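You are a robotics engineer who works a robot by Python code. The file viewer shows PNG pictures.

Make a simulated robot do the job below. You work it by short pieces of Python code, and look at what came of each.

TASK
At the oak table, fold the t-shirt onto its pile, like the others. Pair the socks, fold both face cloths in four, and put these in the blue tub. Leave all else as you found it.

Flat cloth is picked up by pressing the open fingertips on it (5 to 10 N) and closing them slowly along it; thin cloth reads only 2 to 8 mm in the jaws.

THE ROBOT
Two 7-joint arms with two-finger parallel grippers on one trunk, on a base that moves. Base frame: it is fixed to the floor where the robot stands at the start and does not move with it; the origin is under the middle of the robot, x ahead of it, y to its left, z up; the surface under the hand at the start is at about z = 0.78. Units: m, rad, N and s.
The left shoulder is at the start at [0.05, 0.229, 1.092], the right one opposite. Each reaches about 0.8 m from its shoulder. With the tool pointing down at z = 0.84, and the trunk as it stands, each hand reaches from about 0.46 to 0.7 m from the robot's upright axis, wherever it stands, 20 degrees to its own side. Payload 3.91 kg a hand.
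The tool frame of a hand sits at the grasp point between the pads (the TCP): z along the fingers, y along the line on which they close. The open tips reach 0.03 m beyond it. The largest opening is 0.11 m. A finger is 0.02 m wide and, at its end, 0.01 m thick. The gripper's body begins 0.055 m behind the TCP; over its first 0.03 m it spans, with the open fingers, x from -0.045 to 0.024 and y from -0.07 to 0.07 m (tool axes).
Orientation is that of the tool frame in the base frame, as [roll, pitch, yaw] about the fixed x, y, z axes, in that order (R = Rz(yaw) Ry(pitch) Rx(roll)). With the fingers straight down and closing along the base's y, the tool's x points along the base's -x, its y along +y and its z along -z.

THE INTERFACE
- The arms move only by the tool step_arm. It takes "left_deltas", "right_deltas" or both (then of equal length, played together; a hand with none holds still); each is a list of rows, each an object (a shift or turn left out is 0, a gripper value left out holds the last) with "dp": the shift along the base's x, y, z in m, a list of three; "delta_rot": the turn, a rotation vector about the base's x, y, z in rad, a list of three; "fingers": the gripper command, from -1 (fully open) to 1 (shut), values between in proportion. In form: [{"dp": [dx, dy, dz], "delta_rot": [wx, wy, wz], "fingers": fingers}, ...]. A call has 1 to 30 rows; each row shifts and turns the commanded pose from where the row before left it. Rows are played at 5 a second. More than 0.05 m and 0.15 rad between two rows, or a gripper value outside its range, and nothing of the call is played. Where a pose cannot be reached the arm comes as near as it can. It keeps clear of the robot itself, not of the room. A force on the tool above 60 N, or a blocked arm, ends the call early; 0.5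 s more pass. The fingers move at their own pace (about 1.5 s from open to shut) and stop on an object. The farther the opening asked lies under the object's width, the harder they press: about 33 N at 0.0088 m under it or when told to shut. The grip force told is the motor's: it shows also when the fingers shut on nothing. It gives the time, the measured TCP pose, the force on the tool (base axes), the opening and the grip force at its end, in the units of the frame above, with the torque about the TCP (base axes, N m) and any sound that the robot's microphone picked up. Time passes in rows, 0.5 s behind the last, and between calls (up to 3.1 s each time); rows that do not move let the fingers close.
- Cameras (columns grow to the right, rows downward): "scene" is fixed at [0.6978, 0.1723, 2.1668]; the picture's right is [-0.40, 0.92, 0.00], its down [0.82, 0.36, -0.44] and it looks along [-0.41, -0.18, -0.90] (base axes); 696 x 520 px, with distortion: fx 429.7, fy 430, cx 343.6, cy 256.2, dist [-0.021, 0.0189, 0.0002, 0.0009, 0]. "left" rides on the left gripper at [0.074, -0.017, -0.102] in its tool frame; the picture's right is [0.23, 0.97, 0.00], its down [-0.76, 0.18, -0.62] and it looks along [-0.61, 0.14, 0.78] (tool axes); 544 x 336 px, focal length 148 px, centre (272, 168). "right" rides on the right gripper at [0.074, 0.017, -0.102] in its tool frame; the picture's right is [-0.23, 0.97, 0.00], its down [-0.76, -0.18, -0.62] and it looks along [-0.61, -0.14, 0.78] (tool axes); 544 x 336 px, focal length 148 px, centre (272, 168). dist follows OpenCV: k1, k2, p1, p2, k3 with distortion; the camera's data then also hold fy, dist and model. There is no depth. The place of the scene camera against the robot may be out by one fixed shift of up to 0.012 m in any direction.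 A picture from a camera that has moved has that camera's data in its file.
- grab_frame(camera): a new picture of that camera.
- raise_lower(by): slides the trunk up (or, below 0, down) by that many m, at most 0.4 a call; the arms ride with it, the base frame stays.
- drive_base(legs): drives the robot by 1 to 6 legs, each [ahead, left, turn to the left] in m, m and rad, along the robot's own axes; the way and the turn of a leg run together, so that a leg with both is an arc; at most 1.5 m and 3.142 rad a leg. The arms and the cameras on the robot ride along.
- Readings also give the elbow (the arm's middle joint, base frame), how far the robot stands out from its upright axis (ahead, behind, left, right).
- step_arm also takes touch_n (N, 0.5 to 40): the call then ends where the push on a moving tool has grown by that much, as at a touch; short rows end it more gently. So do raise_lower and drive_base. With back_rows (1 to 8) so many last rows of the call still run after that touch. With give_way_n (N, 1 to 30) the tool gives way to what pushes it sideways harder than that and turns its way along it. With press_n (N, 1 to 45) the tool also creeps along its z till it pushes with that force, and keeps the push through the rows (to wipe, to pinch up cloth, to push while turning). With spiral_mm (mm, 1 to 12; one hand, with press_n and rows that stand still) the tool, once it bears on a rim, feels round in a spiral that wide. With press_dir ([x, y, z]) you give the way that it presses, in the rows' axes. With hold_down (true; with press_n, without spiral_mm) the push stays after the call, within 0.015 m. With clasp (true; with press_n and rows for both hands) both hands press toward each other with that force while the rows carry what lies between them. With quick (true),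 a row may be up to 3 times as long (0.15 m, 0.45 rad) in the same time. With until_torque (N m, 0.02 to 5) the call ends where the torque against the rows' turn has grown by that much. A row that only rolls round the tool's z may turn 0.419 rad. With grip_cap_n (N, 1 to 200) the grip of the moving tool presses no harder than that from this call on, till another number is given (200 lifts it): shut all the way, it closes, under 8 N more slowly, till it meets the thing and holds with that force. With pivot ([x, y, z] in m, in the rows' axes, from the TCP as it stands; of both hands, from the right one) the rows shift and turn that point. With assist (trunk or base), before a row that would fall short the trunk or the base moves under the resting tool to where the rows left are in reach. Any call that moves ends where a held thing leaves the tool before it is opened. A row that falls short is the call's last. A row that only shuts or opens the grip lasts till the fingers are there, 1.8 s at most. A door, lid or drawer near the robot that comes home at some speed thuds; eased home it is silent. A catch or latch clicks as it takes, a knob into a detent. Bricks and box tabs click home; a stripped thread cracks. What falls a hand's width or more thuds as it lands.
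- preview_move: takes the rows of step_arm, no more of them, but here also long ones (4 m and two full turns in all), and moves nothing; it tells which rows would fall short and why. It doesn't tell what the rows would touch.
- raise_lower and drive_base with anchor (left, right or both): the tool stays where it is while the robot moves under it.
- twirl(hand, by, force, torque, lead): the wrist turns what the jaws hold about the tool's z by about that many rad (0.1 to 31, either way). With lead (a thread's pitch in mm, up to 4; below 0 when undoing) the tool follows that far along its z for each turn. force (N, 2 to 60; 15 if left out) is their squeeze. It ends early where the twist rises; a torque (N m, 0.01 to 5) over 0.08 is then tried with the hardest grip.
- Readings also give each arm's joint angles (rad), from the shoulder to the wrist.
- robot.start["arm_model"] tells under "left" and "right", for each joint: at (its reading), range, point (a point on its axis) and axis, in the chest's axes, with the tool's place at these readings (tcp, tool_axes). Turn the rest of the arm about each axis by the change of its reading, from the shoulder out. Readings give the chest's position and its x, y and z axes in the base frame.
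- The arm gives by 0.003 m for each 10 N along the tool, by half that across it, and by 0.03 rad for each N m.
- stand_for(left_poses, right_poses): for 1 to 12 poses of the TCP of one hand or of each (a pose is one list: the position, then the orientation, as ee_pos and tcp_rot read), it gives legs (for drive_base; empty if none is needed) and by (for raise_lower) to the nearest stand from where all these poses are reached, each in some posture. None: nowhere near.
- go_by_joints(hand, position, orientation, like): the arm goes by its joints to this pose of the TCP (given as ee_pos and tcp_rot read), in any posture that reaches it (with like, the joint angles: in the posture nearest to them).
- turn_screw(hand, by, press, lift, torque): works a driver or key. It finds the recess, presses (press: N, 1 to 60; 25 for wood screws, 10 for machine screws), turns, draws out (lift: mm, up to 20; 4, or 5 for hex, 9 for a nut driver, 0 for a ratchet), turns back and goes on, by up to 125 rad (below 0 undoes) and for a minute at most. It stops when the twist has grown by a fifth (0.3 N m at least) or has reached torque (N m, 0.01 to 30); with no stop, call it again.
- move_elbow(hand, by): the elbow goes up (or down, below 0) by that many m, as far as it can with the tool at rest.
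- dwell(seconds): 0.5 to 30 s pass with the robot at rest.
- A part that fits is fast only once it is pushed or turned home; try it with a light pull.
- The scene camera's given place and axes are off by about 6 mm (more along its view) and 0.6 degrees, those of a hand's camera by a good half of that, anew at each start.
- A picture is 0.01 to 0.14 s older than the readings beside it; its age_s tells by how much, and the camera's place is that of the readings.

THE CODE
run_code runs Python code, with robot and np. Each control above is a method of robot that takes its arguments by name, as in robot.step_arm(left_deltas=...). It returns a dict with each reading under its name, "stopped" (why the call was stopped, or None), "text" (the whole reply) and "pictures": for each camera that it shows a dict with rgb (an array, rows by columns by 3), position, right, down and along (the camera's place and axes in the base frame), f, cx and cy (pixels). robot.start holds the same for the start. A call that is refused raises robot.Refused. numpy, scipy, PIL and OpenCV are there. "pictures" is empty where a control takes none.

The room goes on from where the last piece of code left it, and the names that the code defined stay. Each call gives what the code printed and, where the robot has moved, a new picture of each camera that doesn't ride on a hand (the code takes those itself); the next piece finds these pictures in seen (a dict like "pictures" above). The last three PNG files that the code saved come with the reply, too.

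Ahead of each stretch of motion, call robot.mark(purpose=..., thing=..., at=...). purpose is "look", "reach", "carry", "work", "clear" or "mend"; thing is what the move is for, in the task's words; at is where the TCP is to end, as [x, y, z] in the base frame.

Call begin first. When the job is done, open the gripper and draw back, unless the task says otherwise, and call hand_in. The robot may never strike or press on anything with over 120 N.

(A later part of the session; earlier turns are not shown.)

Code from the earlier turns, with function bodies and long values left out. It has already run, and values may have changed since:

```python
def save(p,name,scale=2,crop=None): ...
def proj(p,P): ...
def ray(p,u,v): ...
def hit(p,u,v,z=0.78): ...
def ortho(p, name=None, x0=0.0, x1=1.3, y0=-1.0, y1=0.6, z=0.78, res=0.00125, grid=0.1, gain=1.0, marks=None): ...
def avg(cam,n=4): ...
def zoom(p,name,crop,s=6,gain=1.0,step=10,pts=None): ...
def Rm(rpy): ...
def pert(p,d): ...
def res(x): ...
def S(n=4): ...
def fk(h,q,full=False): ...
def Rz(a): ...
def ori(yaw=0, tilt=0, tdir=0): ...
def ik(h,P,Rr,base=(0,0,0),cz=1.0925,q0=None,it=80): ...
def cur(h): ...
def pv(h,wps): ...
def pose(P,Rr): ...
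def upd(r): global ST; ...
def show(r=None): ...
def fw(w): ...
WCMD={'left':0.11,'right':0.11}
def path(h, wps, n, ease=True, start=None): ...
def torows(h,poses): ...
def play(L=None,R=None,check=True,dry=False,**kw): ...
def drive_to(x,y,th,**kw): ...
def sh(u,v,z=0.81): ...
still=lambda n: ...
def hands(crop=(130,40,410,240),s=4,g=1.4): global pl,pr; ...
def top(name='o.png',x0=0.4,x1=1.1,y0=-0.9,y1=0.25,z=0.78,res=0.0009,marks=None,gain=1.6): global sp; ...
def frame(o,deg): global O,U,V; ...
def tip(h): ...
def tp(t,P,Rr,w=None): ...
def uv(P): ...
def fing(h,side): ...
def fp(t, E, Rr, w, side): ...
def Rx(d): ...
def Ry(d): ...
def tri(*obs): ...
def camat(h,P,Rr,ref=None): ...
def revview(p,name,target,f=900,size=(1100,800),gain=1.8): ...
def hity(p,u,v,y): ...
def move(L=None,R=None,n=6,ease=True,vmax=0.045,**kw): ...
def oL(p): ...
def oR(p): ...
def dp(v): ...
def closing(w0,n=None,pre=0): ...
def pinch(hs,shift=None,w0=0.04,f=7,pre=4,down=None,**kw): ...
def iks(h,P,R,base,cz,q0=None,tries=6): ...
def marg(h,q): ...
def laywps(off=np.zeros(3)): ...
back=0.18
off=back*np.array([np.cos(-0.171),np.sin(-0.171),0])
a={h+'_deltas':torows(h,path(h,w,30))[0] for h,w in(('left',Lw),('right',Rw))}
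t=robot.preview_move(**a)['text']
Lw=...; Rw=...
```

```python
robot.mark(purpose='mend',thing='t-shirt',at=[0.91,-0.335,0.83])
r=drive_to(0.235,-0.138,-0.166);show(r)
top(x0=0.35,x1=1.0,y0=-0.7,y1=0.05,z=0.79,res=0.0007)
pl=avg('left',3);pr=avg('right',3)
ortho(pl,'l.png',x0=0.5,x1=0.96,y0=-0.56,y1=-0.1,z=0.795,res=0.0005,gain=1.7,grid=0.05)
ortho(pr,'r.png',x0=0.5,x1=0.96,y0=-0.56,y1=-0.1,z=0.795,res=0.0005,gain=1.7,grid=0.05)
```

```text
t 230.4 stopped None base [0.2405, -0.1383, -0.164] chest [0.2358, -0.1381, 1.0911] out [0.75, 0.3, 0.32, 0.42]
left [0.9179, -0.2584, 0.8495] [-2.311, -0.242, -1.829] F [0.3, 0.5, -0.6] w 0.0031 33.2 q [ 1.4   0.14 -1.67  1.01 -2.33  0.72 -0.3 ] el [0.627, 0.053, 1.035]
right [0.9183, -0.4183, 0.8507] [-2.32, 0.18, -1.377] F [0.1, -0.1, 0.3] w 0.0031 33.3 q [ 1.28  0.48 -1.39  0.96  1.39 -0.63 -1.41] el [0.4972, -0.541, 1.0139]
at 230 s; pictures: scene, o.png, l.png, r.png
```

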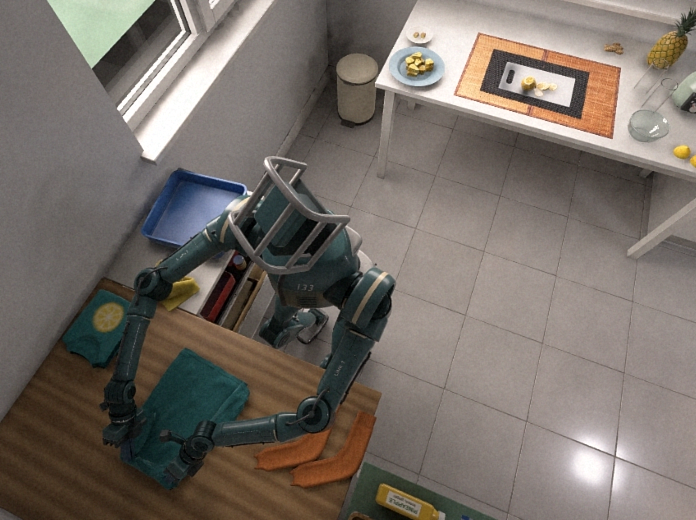

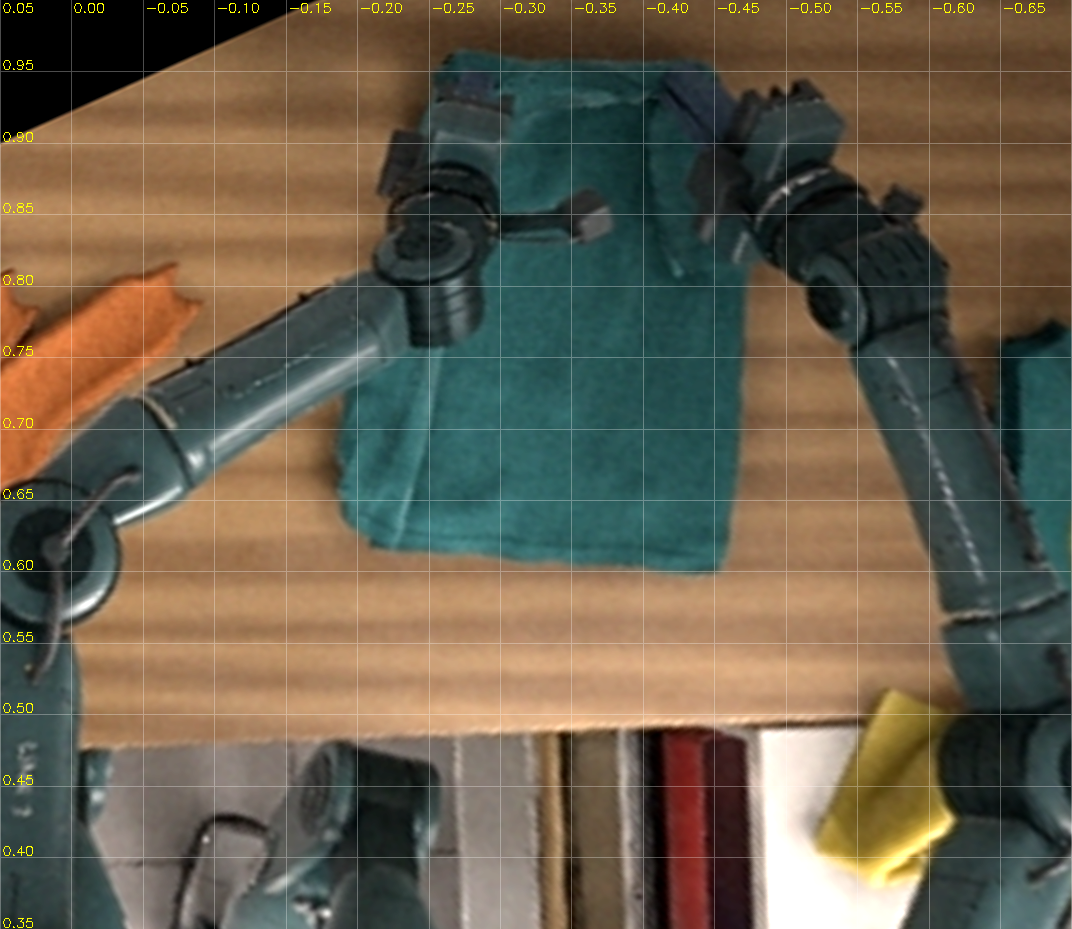

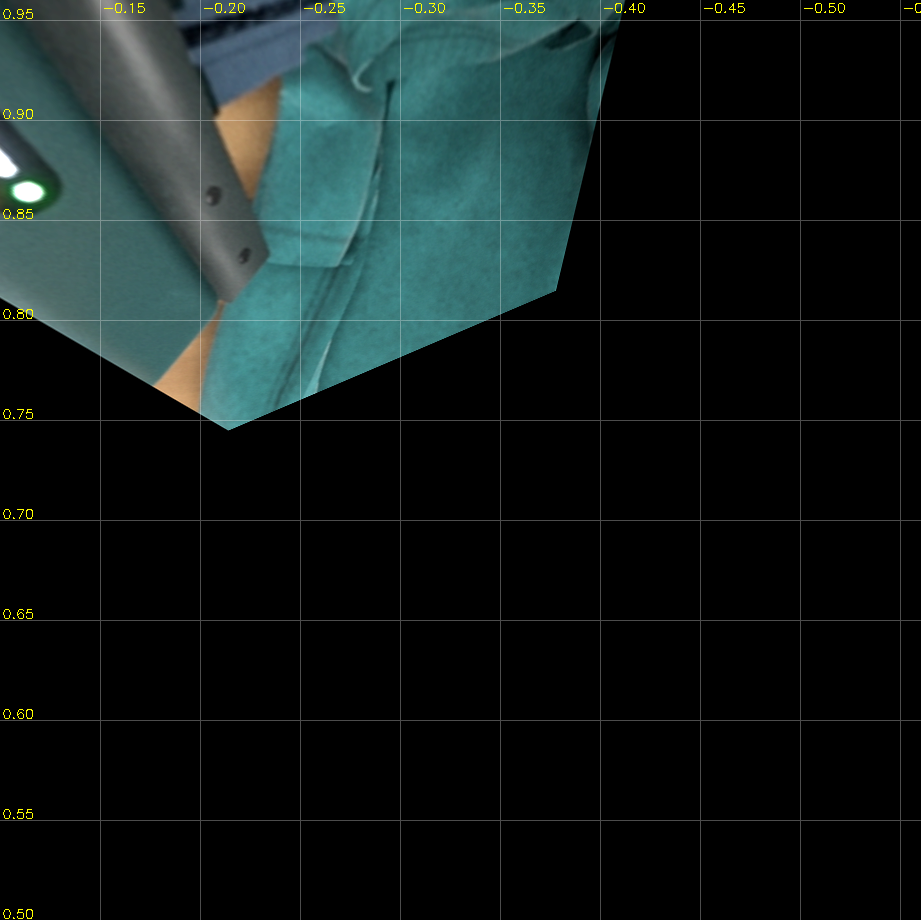

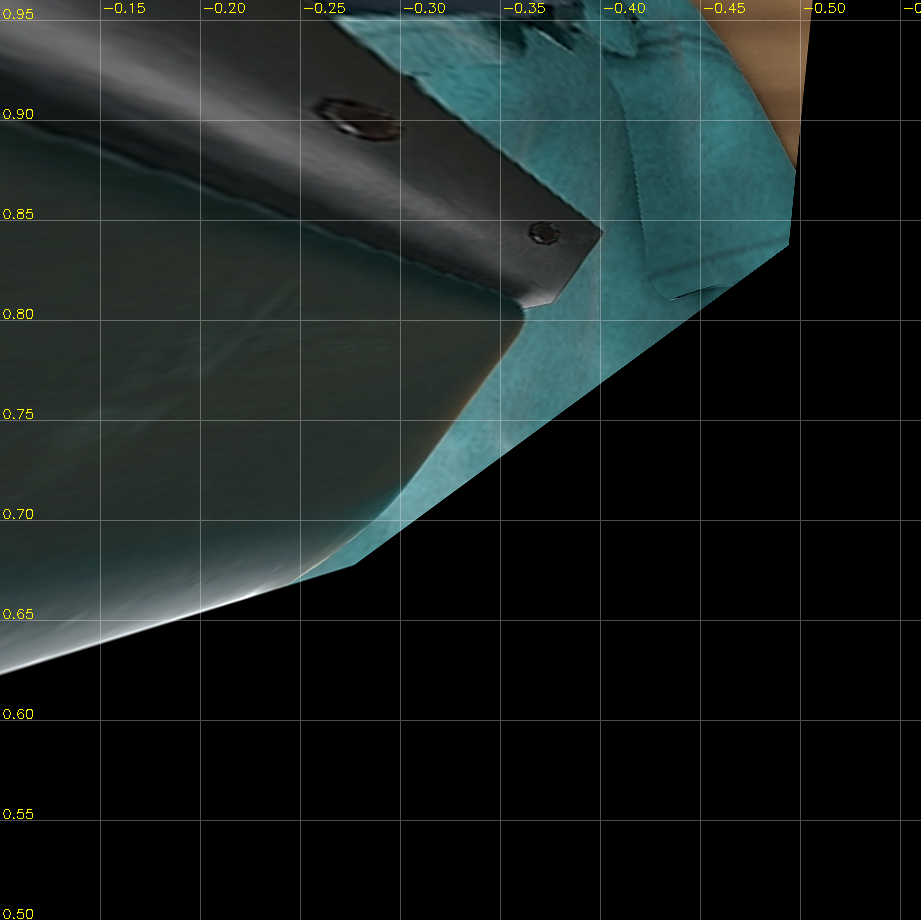

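```python
robot.mark(purpose='mend',thing='t-shirt',at=[0.63,-0.21,0.87])
tl,tr=tip('left'),tip('right')
Lw=[tp(0.12,tl+[0.002,0,-0.008],oL(46),0.02),tp(0.26,tl+[0.004,0,-0.004],oL(44),0.044),tp(0.45,tl+[-0.03,0.01,0.05],oL(34),0.044),tp(1,[0.635,-0.185,0.845],ori(86),0.044)]
Rw=[tp(0.12,tr+[0.002,0,-0.008],oR(46),0.02),tp(0.26,tr+[0.004,0,-0.004],oR(44),0.044),tp(0.45,tr+[-0.03,-0.01,0.05],oR(34),0.044),tp(1,[0.615,-0.47,0.83],ori(86,12,90),0.044)]
r=move(L=Lw,R=Rw,n=20,ease=False);show(r)
top(x0=0.5,x1=1.05,y0=-0.65,y1=-0.05,z=0.79,res=0.0006)
pl=avg('left',4);pr=avg('right',4)
zoom(pl,'l.png',(0,0,400,220),3,1.6);zoom(pr,'r.png',(0,0,400,220),3,1.6)
```

```text
t 235.5 stopped None base [0.2349, -0.1357, -0.162] chest [0.236, -0.1383, 1.089] out [0.49, 0.3, 0.37, 0.56]
left [0.6357, -0.1847, 0.8751] [-3.142, 0.0, -1.643] F [-0.4, 0.5, -0.1] w 0.0423 0.0 q [ 1.54  0.35 -1.61  1.8  -1.61  1.52 -0.02] el [0.632, 0.1149, 1.0799]
right [0.6145, -0.4765, 0.8587] [3.127, 0.209, -1.639] F [-0.1, -0.3, 0.4] w 0.0427 0.0 q [ 1.38  1.12 -1.48  1.86  1.65 -1.4  -0.95] el [0.353, -0.663, 1.0621]
at 236 s; pictures: scene, o.png, l.png, r.png
```

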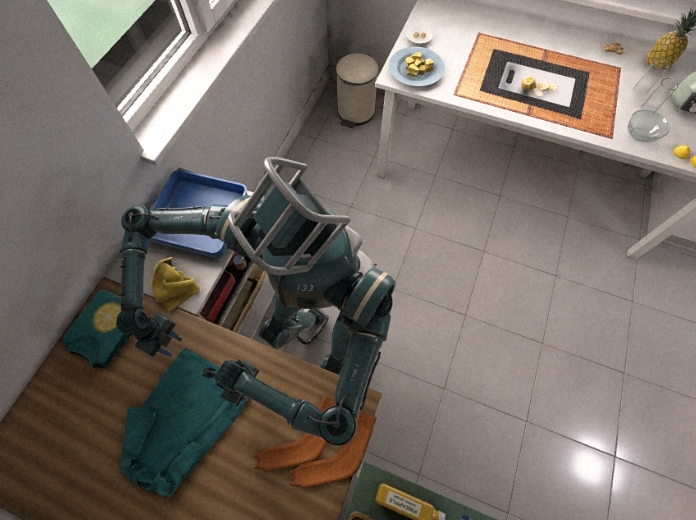

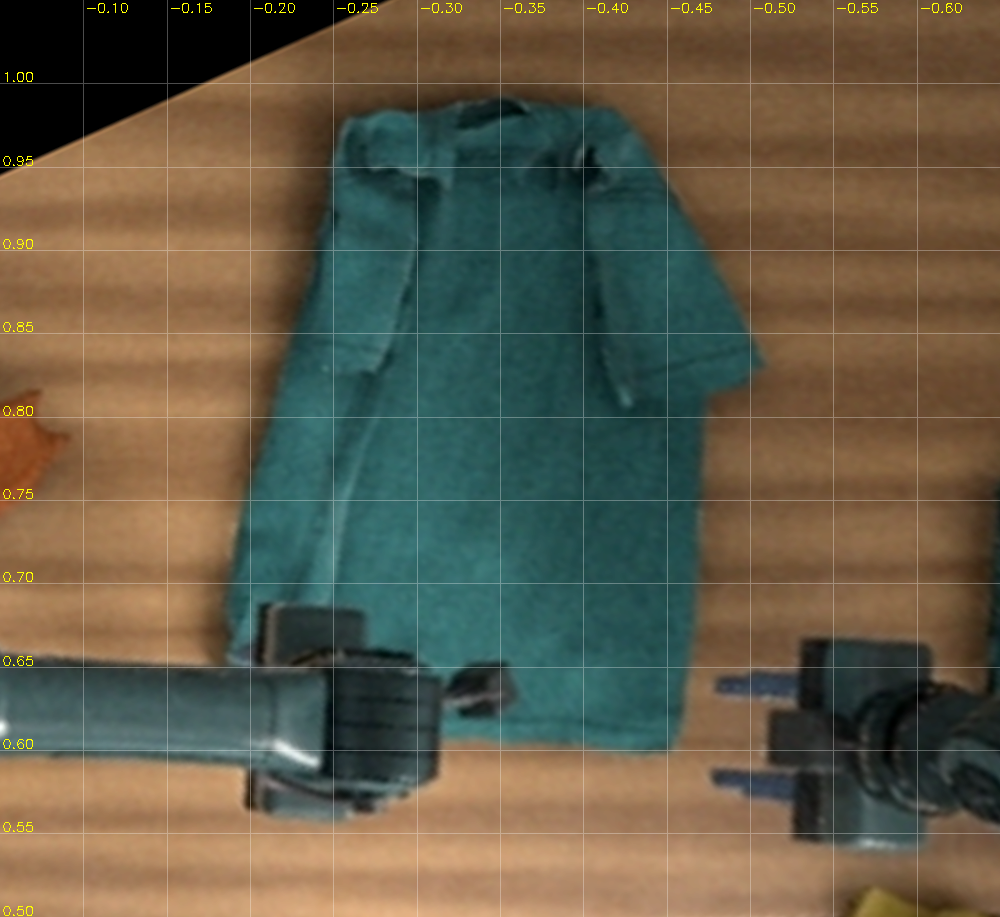

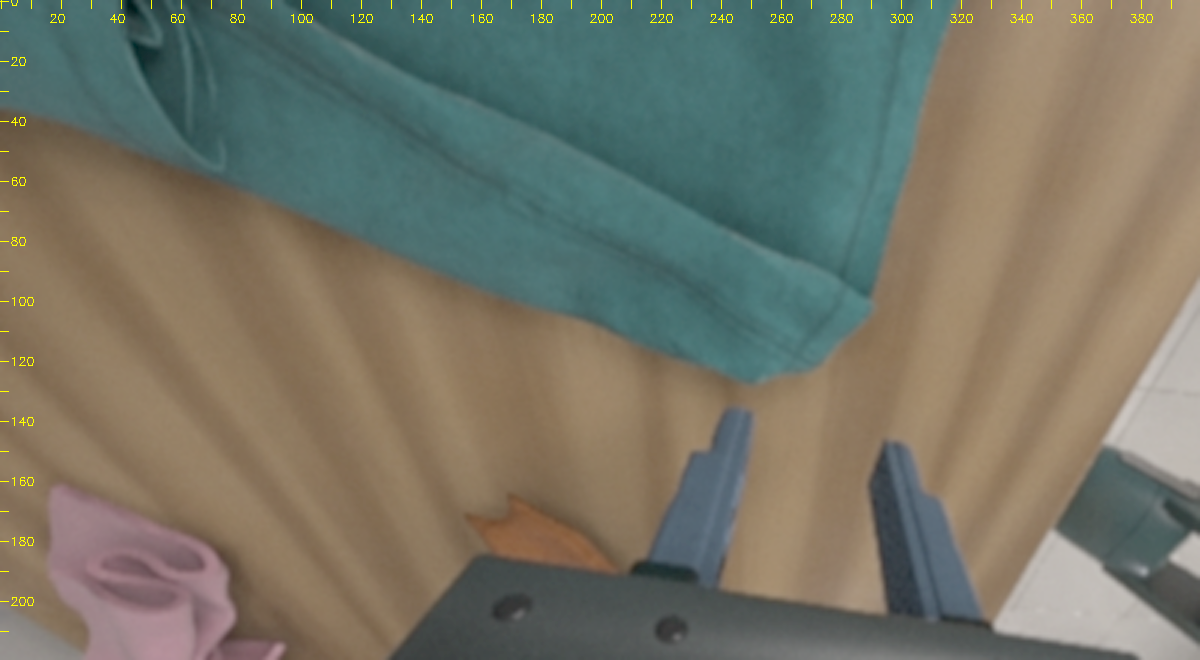

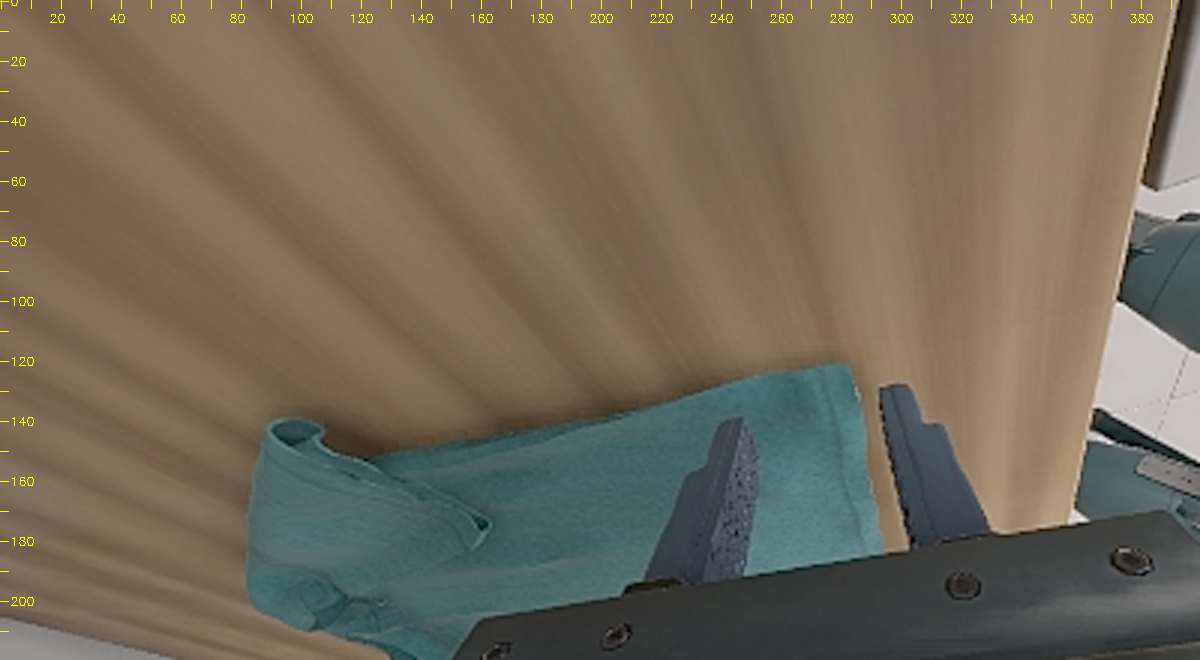

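```python
sp=S(16)
ortho(sp,'o.png',x0=0.76,x1=1.03,y0=-0.54,y1=-0.18,z=0.80,res=0.0003,gain=2.0,grid=0.02)
pl=avg('left',8);pr=avg('right',8)
ortho(pl,'l.png',x0=0.58,x1=0.90,y0=-0.36,y1=-0.14,z=0.80,res=0.0003,gain=1.8,grid=0.02)
rv=revview(pr,'r.png',[0.86,-0.42,0.80],f=1800,size=(1100,700))
print(tri((sp,proj(sp,[[0.826,-0.277,0.79]])[0]),(pl,(42,5))))
```

```text
(array([ 0.822 , -0.2637,  0.8154]), [0.0051, 0.0051])
at 236 s; pictures: o.png, l.png, r.png
```

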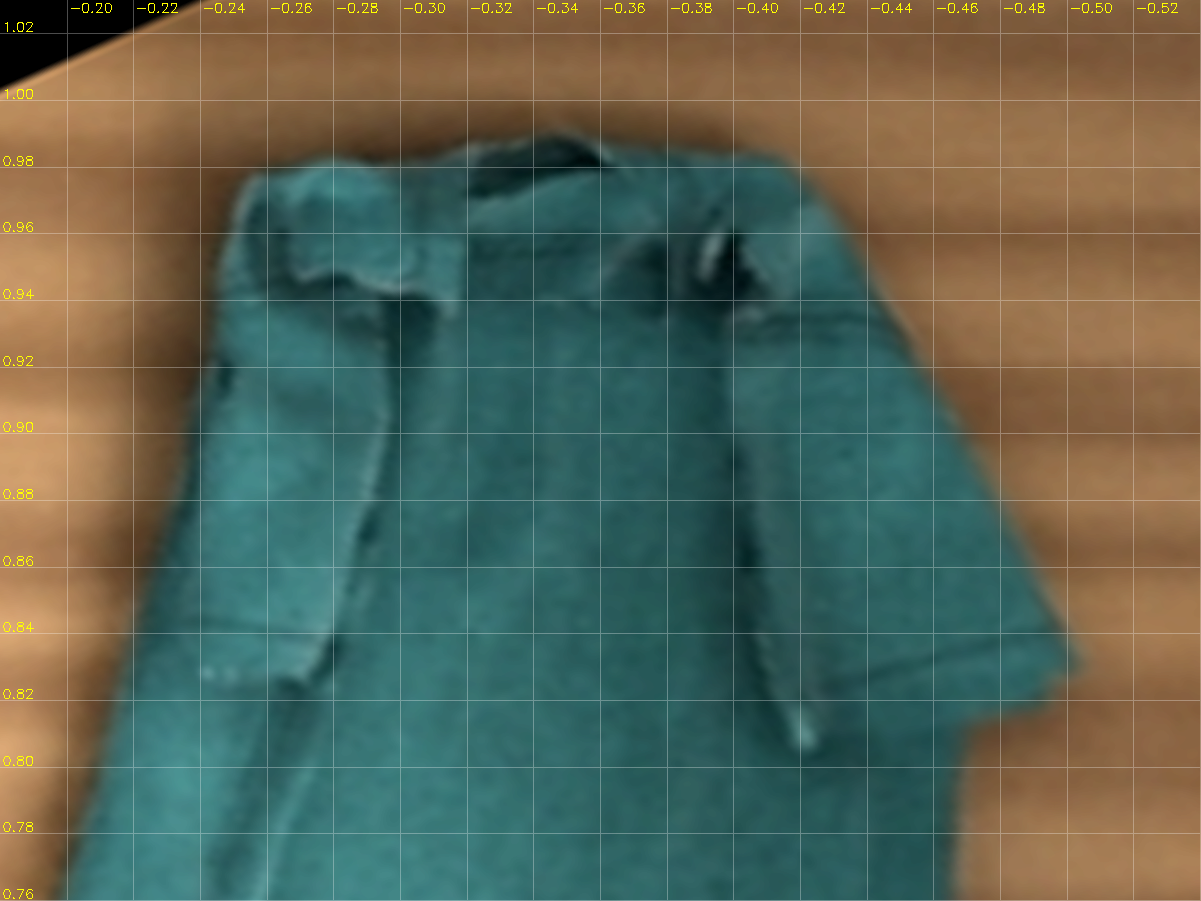

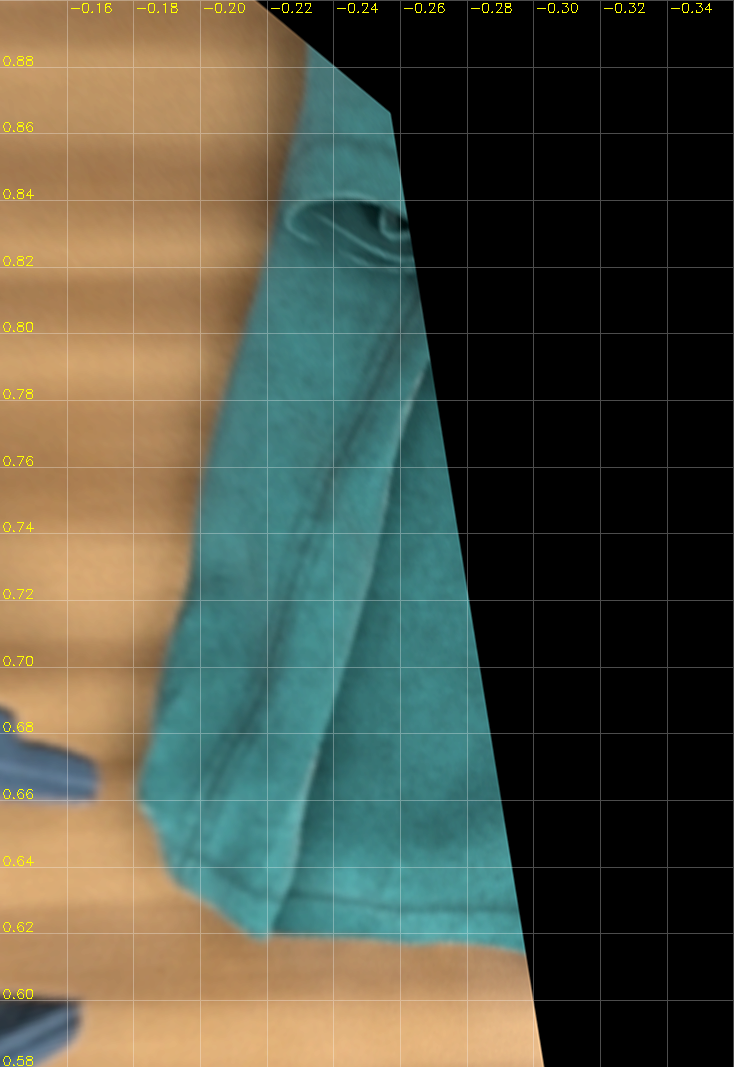

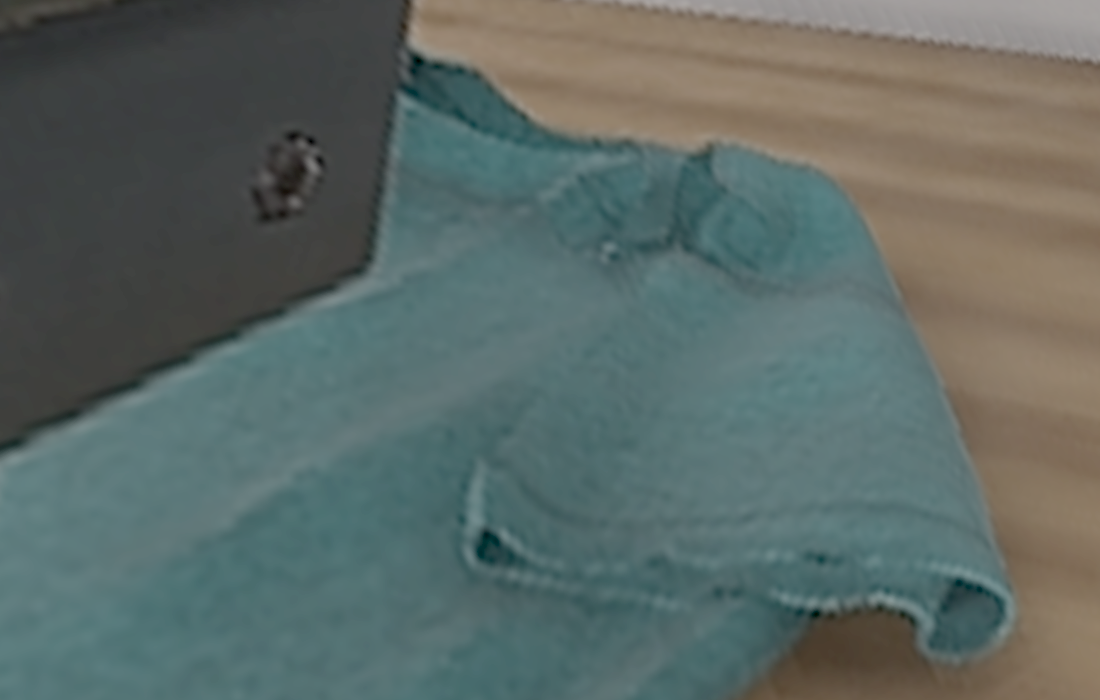

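```python
def pinch(hs,shift=None,w0=0.04,f=7,pre=4,down=None,**kw):
    a={}
    for h in hs:
        w_=w0 if not isinstance(w0,dict) else w0[h]
        rows=closing(w_,n=max(4,int(round((w0 if not isinstance(w0,dict) else max(w0.values()))/0.0065))),pre=pre);n=len(rows)-pre-1
        if shift is not None:
            s_=np.array(shift[h] if isinstance(shift,dict) else shift,float)
            for row in rows[pre:pre+n]: row['dp']=[float(v) for v in s_/n]
        if down is not None:
            d_=np.array(down[h] if isinstance(down,dict) else down,float)
            rows=[{'dp':[float(v) for v in d_/2]} for _ in range(2)]+rows
        a[h+'_deltas']=rows
    r=upd(robot.step_arm(**a,press_n=f,**kw))
    for h in hs: WCMD[h]=0
    if r['stopped']: print('STOPPED',r['stopped'])
    return r
robot.mark(purpose='mend',thing='t-shirt',at=[0.631,-0.440,0.814])
r=move(L=[tp(0.6,[0.645,-0.258,0.822],ori(86,10,86)),tp(1,[0.645,-0.260,0.7905],ori(86,14,86))],R=[tp(0.6,[0.630,-0.443,0.812],ori(86,3,90)),tp(1,[0.631,-0.440,0.7885],ori(86))],n=7)
r=pinch(['right'],w0=0.044);show(r)
r=move(L=[tp(0.5,[0.649,-0.205,0.790],ori(86,14,86)),tp(0.85,[0.652,-0.160,0.7895],ori(86,4,86)),tp(1,[0.653,-0.150,0.792],ori(86))],n=10);show(r)
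top(x0=0.5,x1=1.05,y0=-0.65,y1=-0.05,z=0.79,res=0.0006)
pl=avg('left',4);pr=avg('right',2)
zoom(pl,'l.png',(0,0,400,220),3,1.6);zoom(pr,'r.png',(0,0,400,220),3,1.6)
```

```text
t 246.0 stopped None base [0.2349, -0.1357, -0.162] chest [0.2358, -0.138, 1.0913] out [0.5, 0.3, 0.3, 0.52]
left [0.6441, -0.2672, 0.8194] [-3.14, 0.243, -1.642] F [-0.6, 2.2, -0.2] w 0.0423 0.0 q [ 1.48 -0.09 -1.75  1.29 -1.63  1.62 -0.08] el [0.6172, -0.018, 1.06]
right [0.6321, -0.4397, 0.8131] [-3.133, 0.007, -1.644] F [0.0, -1.8, 7.0] w 0.0058 5.2 q [ 1.36  0.92 -1.59  1.85  1.4  -1.42 -0.72] el [0.4068, -0.6362, 1.0491]
t 248.3 stopped None base [0.2349, -0.1357, -0.162] chest [0.2358, -0.1379, 1.0913] out [0.5, 0.3, 0.4, 0.52]
left [0.6522, -0.1498, 0.8217] [-3.14, 0.005, -1.635] F [-0.3, 0.4, 0.0] w 0.0423 0.1 q [ 1.48  0.44 -1.71  1.8  -1.7   1.42 -0.09] el [0.6261, 0.144, 1.0611]
right [0.6321, -0.4392, 0.8131] [-3.133, 0.002, -1.642] F [0.1, -0.6, 7.1] w 0.0056 4.2 q [ 1.36  0.91 -1.59  1.85  1.39 -1.42 -0.71] el [0.4068, -0.6362, 1.0491]
at 248 s; pictures: scene, o.png, l.png, r.png
```

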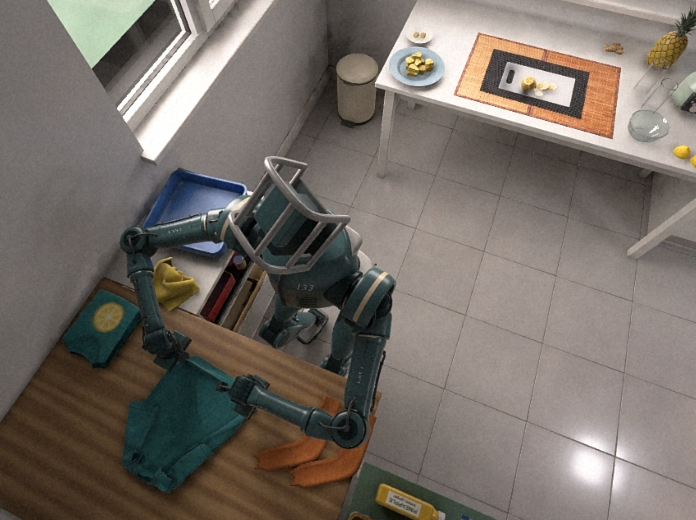

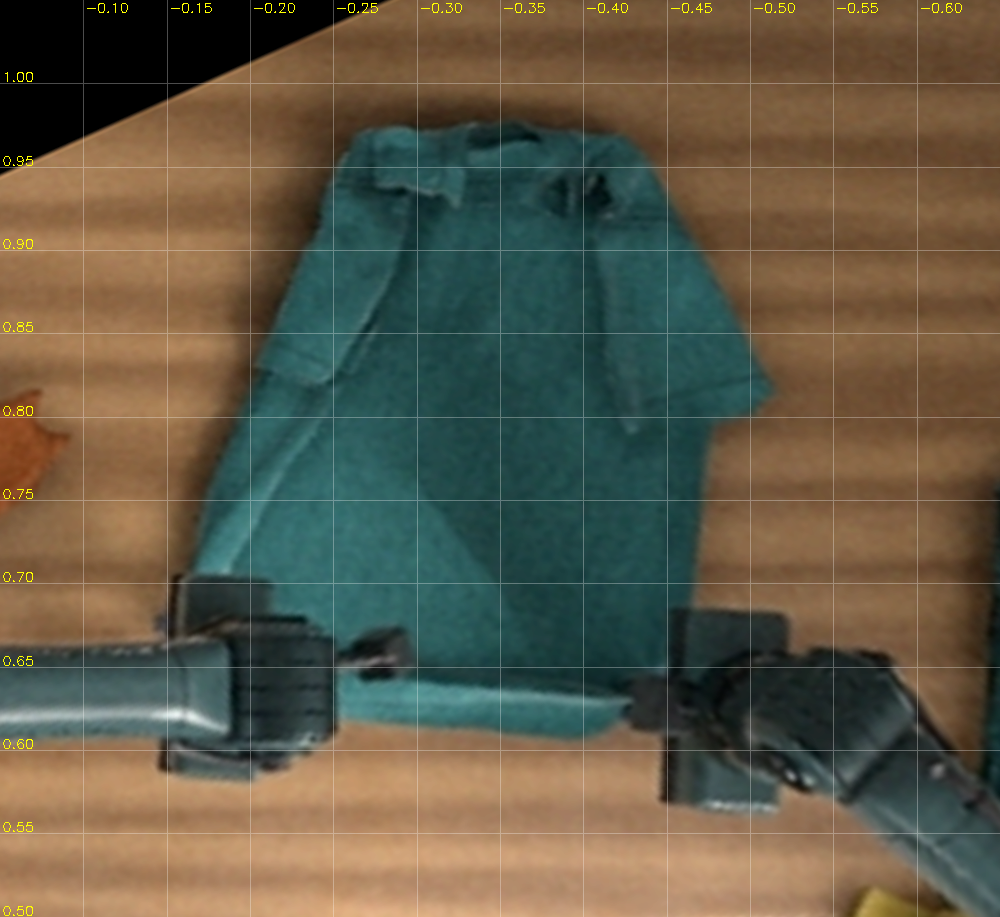

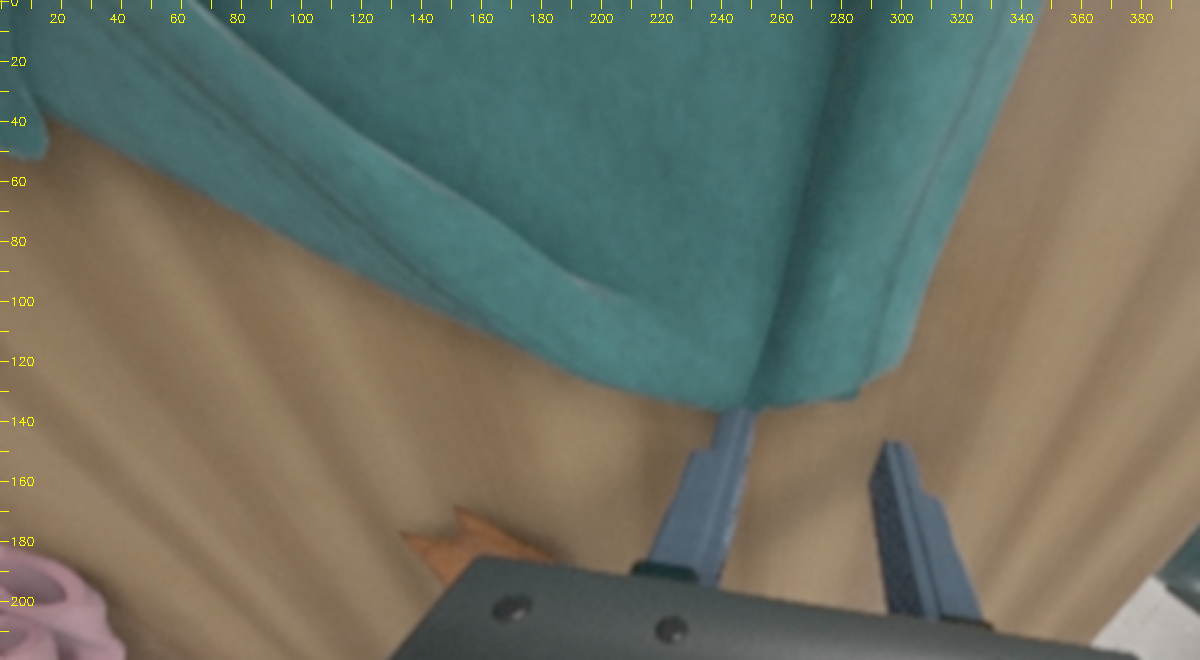

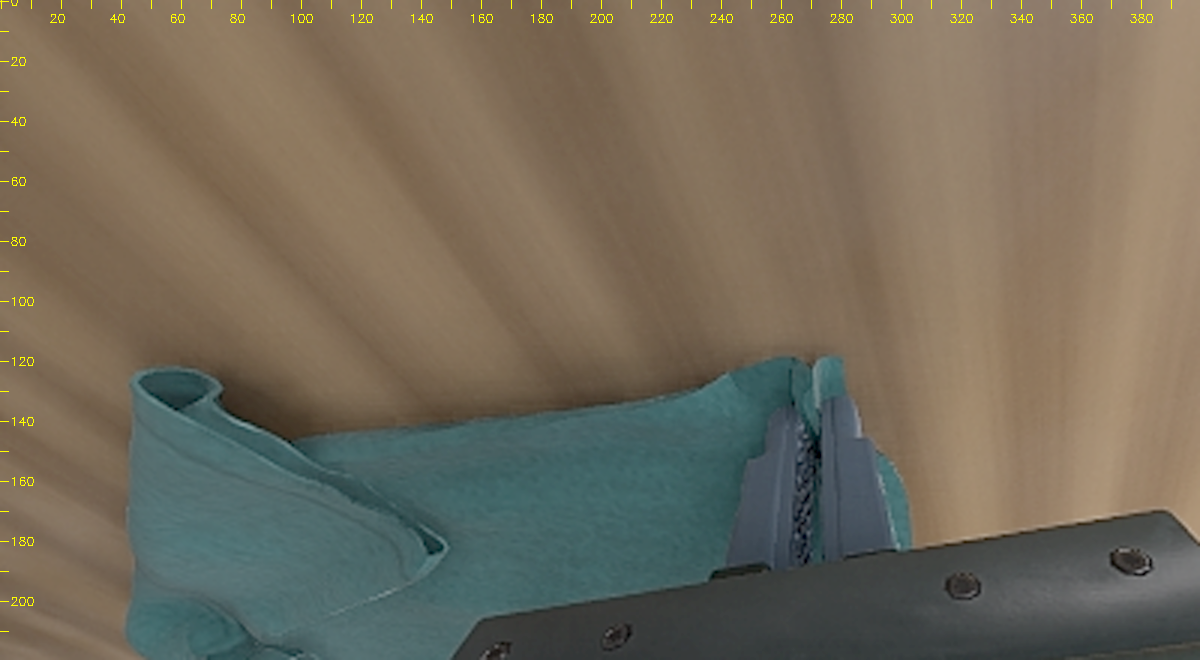

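```python
for q in ((300,118),(286,130),(250,134),(330,40)): print(q,hit(pl,*q,0.79).round(3))
robot.mark(purpose='mend',thing='t-shirt',at=[0.655,-0.178,0.814])
r=move(L=[tp(0.35,[0.654,-0.146,0.812],ori(86)),tp(0.75,[0.655,-0.176,0.812],ori(86)),tp(1,[0.655,-0.178,0.795],ori(86))],n=7)
pl=avg('left',3);zoom(pl,'l.png',(150,40,400,220),4,1.6)
```

```text
(300, 118) [ 0.631 -0.182  0.79 ]
(286, 130) [ 0.641 -0.168  0.79 ]
(250, 134) [ 0.674 -0.158  0.79 ]
(330, 40) [ 0.626 -0.237  0.79 ]
at 250 s; pictures: scene, l.png
```

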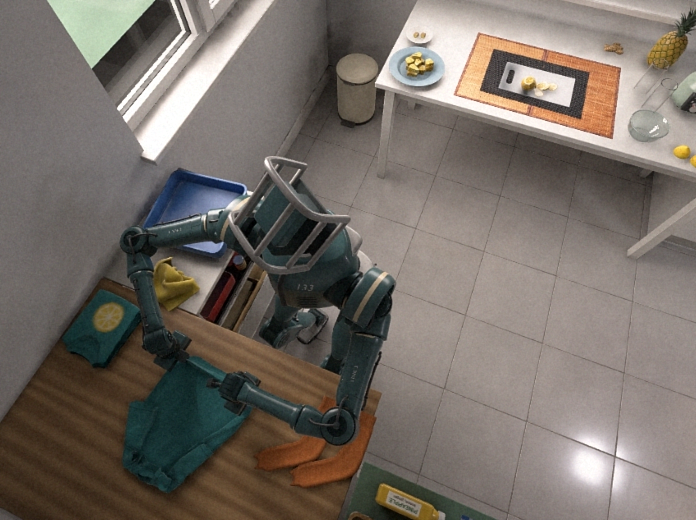

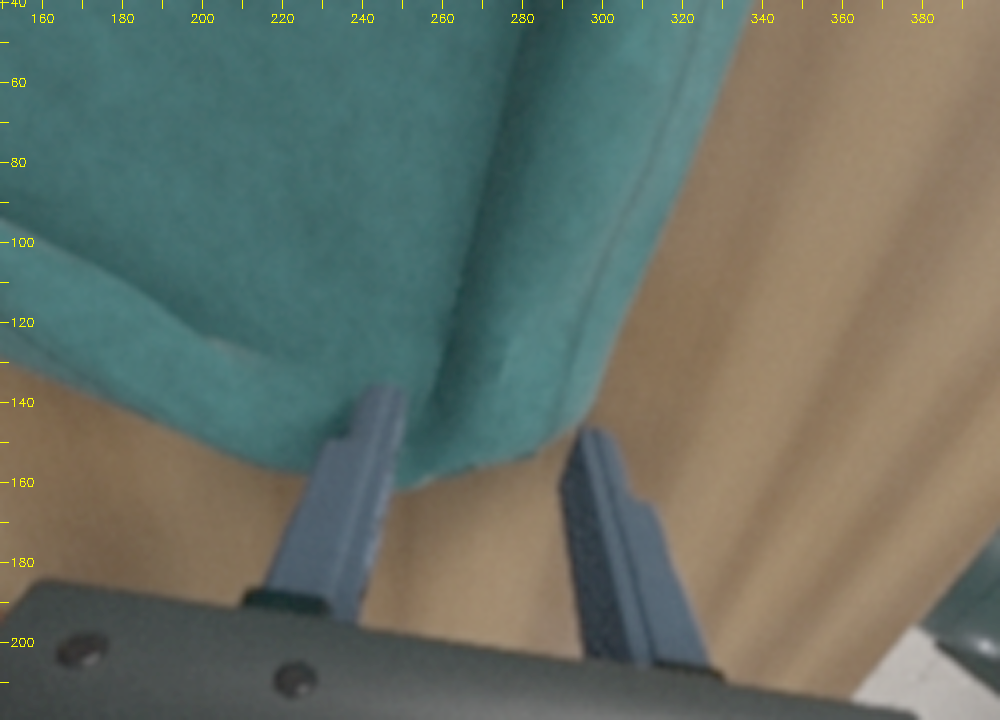

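```python
r=move(L=[tp(1,[0.663,-0.188,0.793],ori(86))],n=2,ease=False)
r=pinch(['left'],w0=0.044,down=[0,0,-0.005],pre=3);show(r)
hands((150,40,400,220),4,1.6)
print(tip('left'),tip('right'),np.linalg.norm(tip('left')-tip('right')))
```

```text
t 263.8 stopped None base [0.2349, -0.1357, -0.162] chest [0.2357, -0.138, 1.0912] out [0.5, 0.3, 0.36, 0.52]
left [0.6639, -0.1891, 0.8135] [-3.136, -0.002, -1.641] F [0.2, -0.3, 7.1] w 0.0071 6.7 q [ 1.45  0.31 -1.7   1.66 -1.7   1.41 -0.11] el [0.63, 0.106, 1.053]
right [0.632, -0.4392, 0.8131] [-3.131, 0.002, -1.642] F [0.5, -0.4, 6.7] w 0.0054 4.3 q [ 1.36  0.91 -1.59  1.85  1.39 -1.42 -0.71] el [0.4069, -0.635, 1.0488]
[ 0.66406316 -0.18917162  0.78350053] [ 0.63232124 -0.43916276  0.78310174] 0.25199857133615344
at 264 s; pictures: scene, l.png, r.png
```

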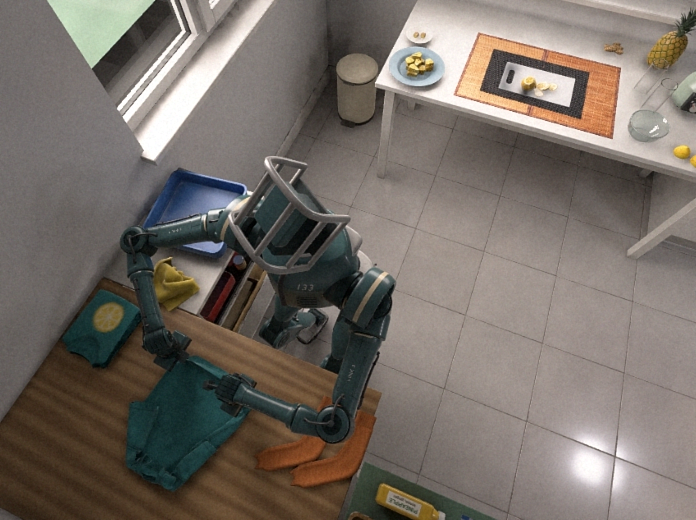

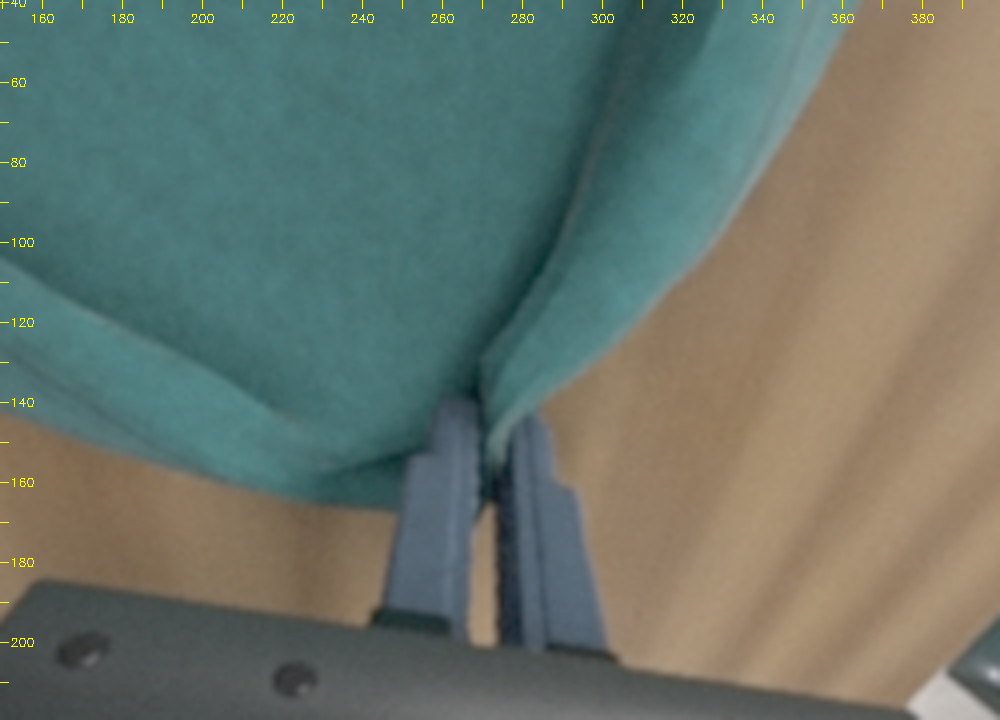

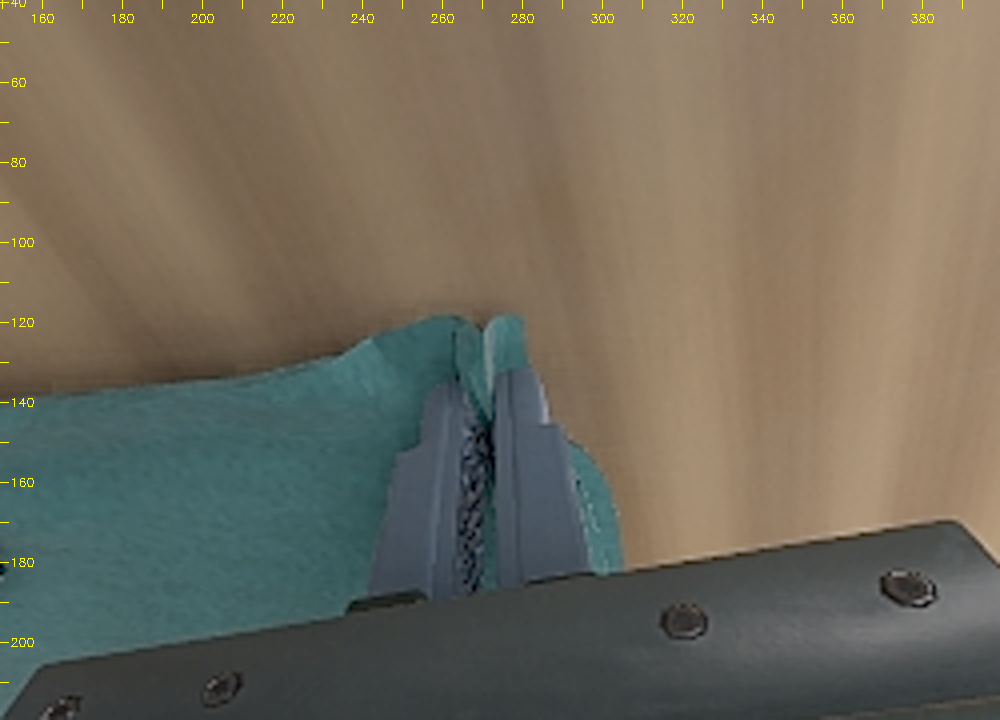

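```python
def hemw(C,hw=0.129):
    return ([tp(t,[x,y+hw,z],Ry(-p)@ori(89)) for t,x,y,z,p in C],[tp(t,[x,y-hw,z],Ry(-p)@ori(89)) for t,x,y,z,p in C])
print((Ry(-60)@ori(89))[:,2])
UP=[(0.2,0.66,-0.318,0.88,5),(0.6,0.78,-0.325,1.10,35),(1,0.925,-0.33,1.245,72)]
DN=[(0.15,0.89,-0.332,1.205,66),(0.45,0.76,-0.336,1.06,42),(0.75,0.61,-0.34,0.90,14),(1,0.525,-0.342,0.805,0)]
Lw,Rw=hemw(UP);Lp=path('left',Lw,15);Rp=path('right',Rw,15)
Lw2,Rw2=hemw(DN);Lp2=path('left',Lw2,15,start=Lp[-1][:2]);Rp2=path('right',Rw2,15,start=Rp[-1][:2])
play(Lp+Lp2,Rp+Rp2,dry=True)
```

```text
[ 0.8660254  0.        -0.5      ]
PREVIEW every row is in reach max step 0.065 0.149
at 264 s; pictures: scene
```

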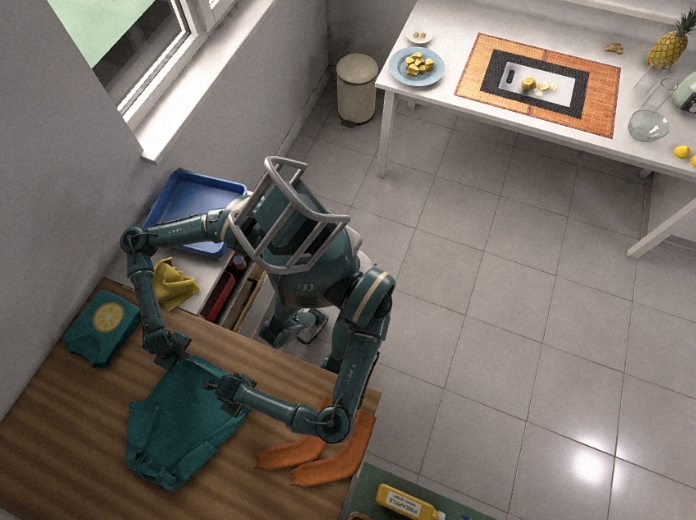

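```python
robot.mark(purpose='mend',thing='t-shirt',at=[0.897,-0.33,1.254])
Lw,Rw=hemw(UP,0.128)
r=move(L=Lw,R=Rw,n=20);show(r)
sp=S(4);zoom(sp,'o.png',(40,360,260,520),5,1.8)
pl=avg('left',3);pr=avg('right',3)
zoom(pl,'l.png',(200,0,544,336),3,1.6);zoom(pr,'r.png',(200,0,544,336),3,1.6)
```

```text
t 268.4 stopped None base [0.2349, -0.1357, -0.162] chest [0.2362, -0.1383, 1.0905] out [0.74, 0.3, 0.32, 0.45]
left [0.8961, -0.2005, 1.251] [-1.89, 0.012, -1.574] F [0.7, 1.0, -0.5] w 0.0061 3.1 q [ 2.09  0.17 -1.65  1.18 -2.27  1.3  -0.33] el [0.595, 0.0659, 1.241]
right [0.8958, -0.458, 1.2513] [-1.89, 0.014, -1.574] F [-0.2, -0.2, 0.3] w 0.0032 32.8 q [ 1.84  0.59 -1.27  1.21  1.03 -0.95 -1.  ] el [0.4759, -0.569, 1.167]
at 270 s; pictures: scene, o.png, l.png, r.png
```

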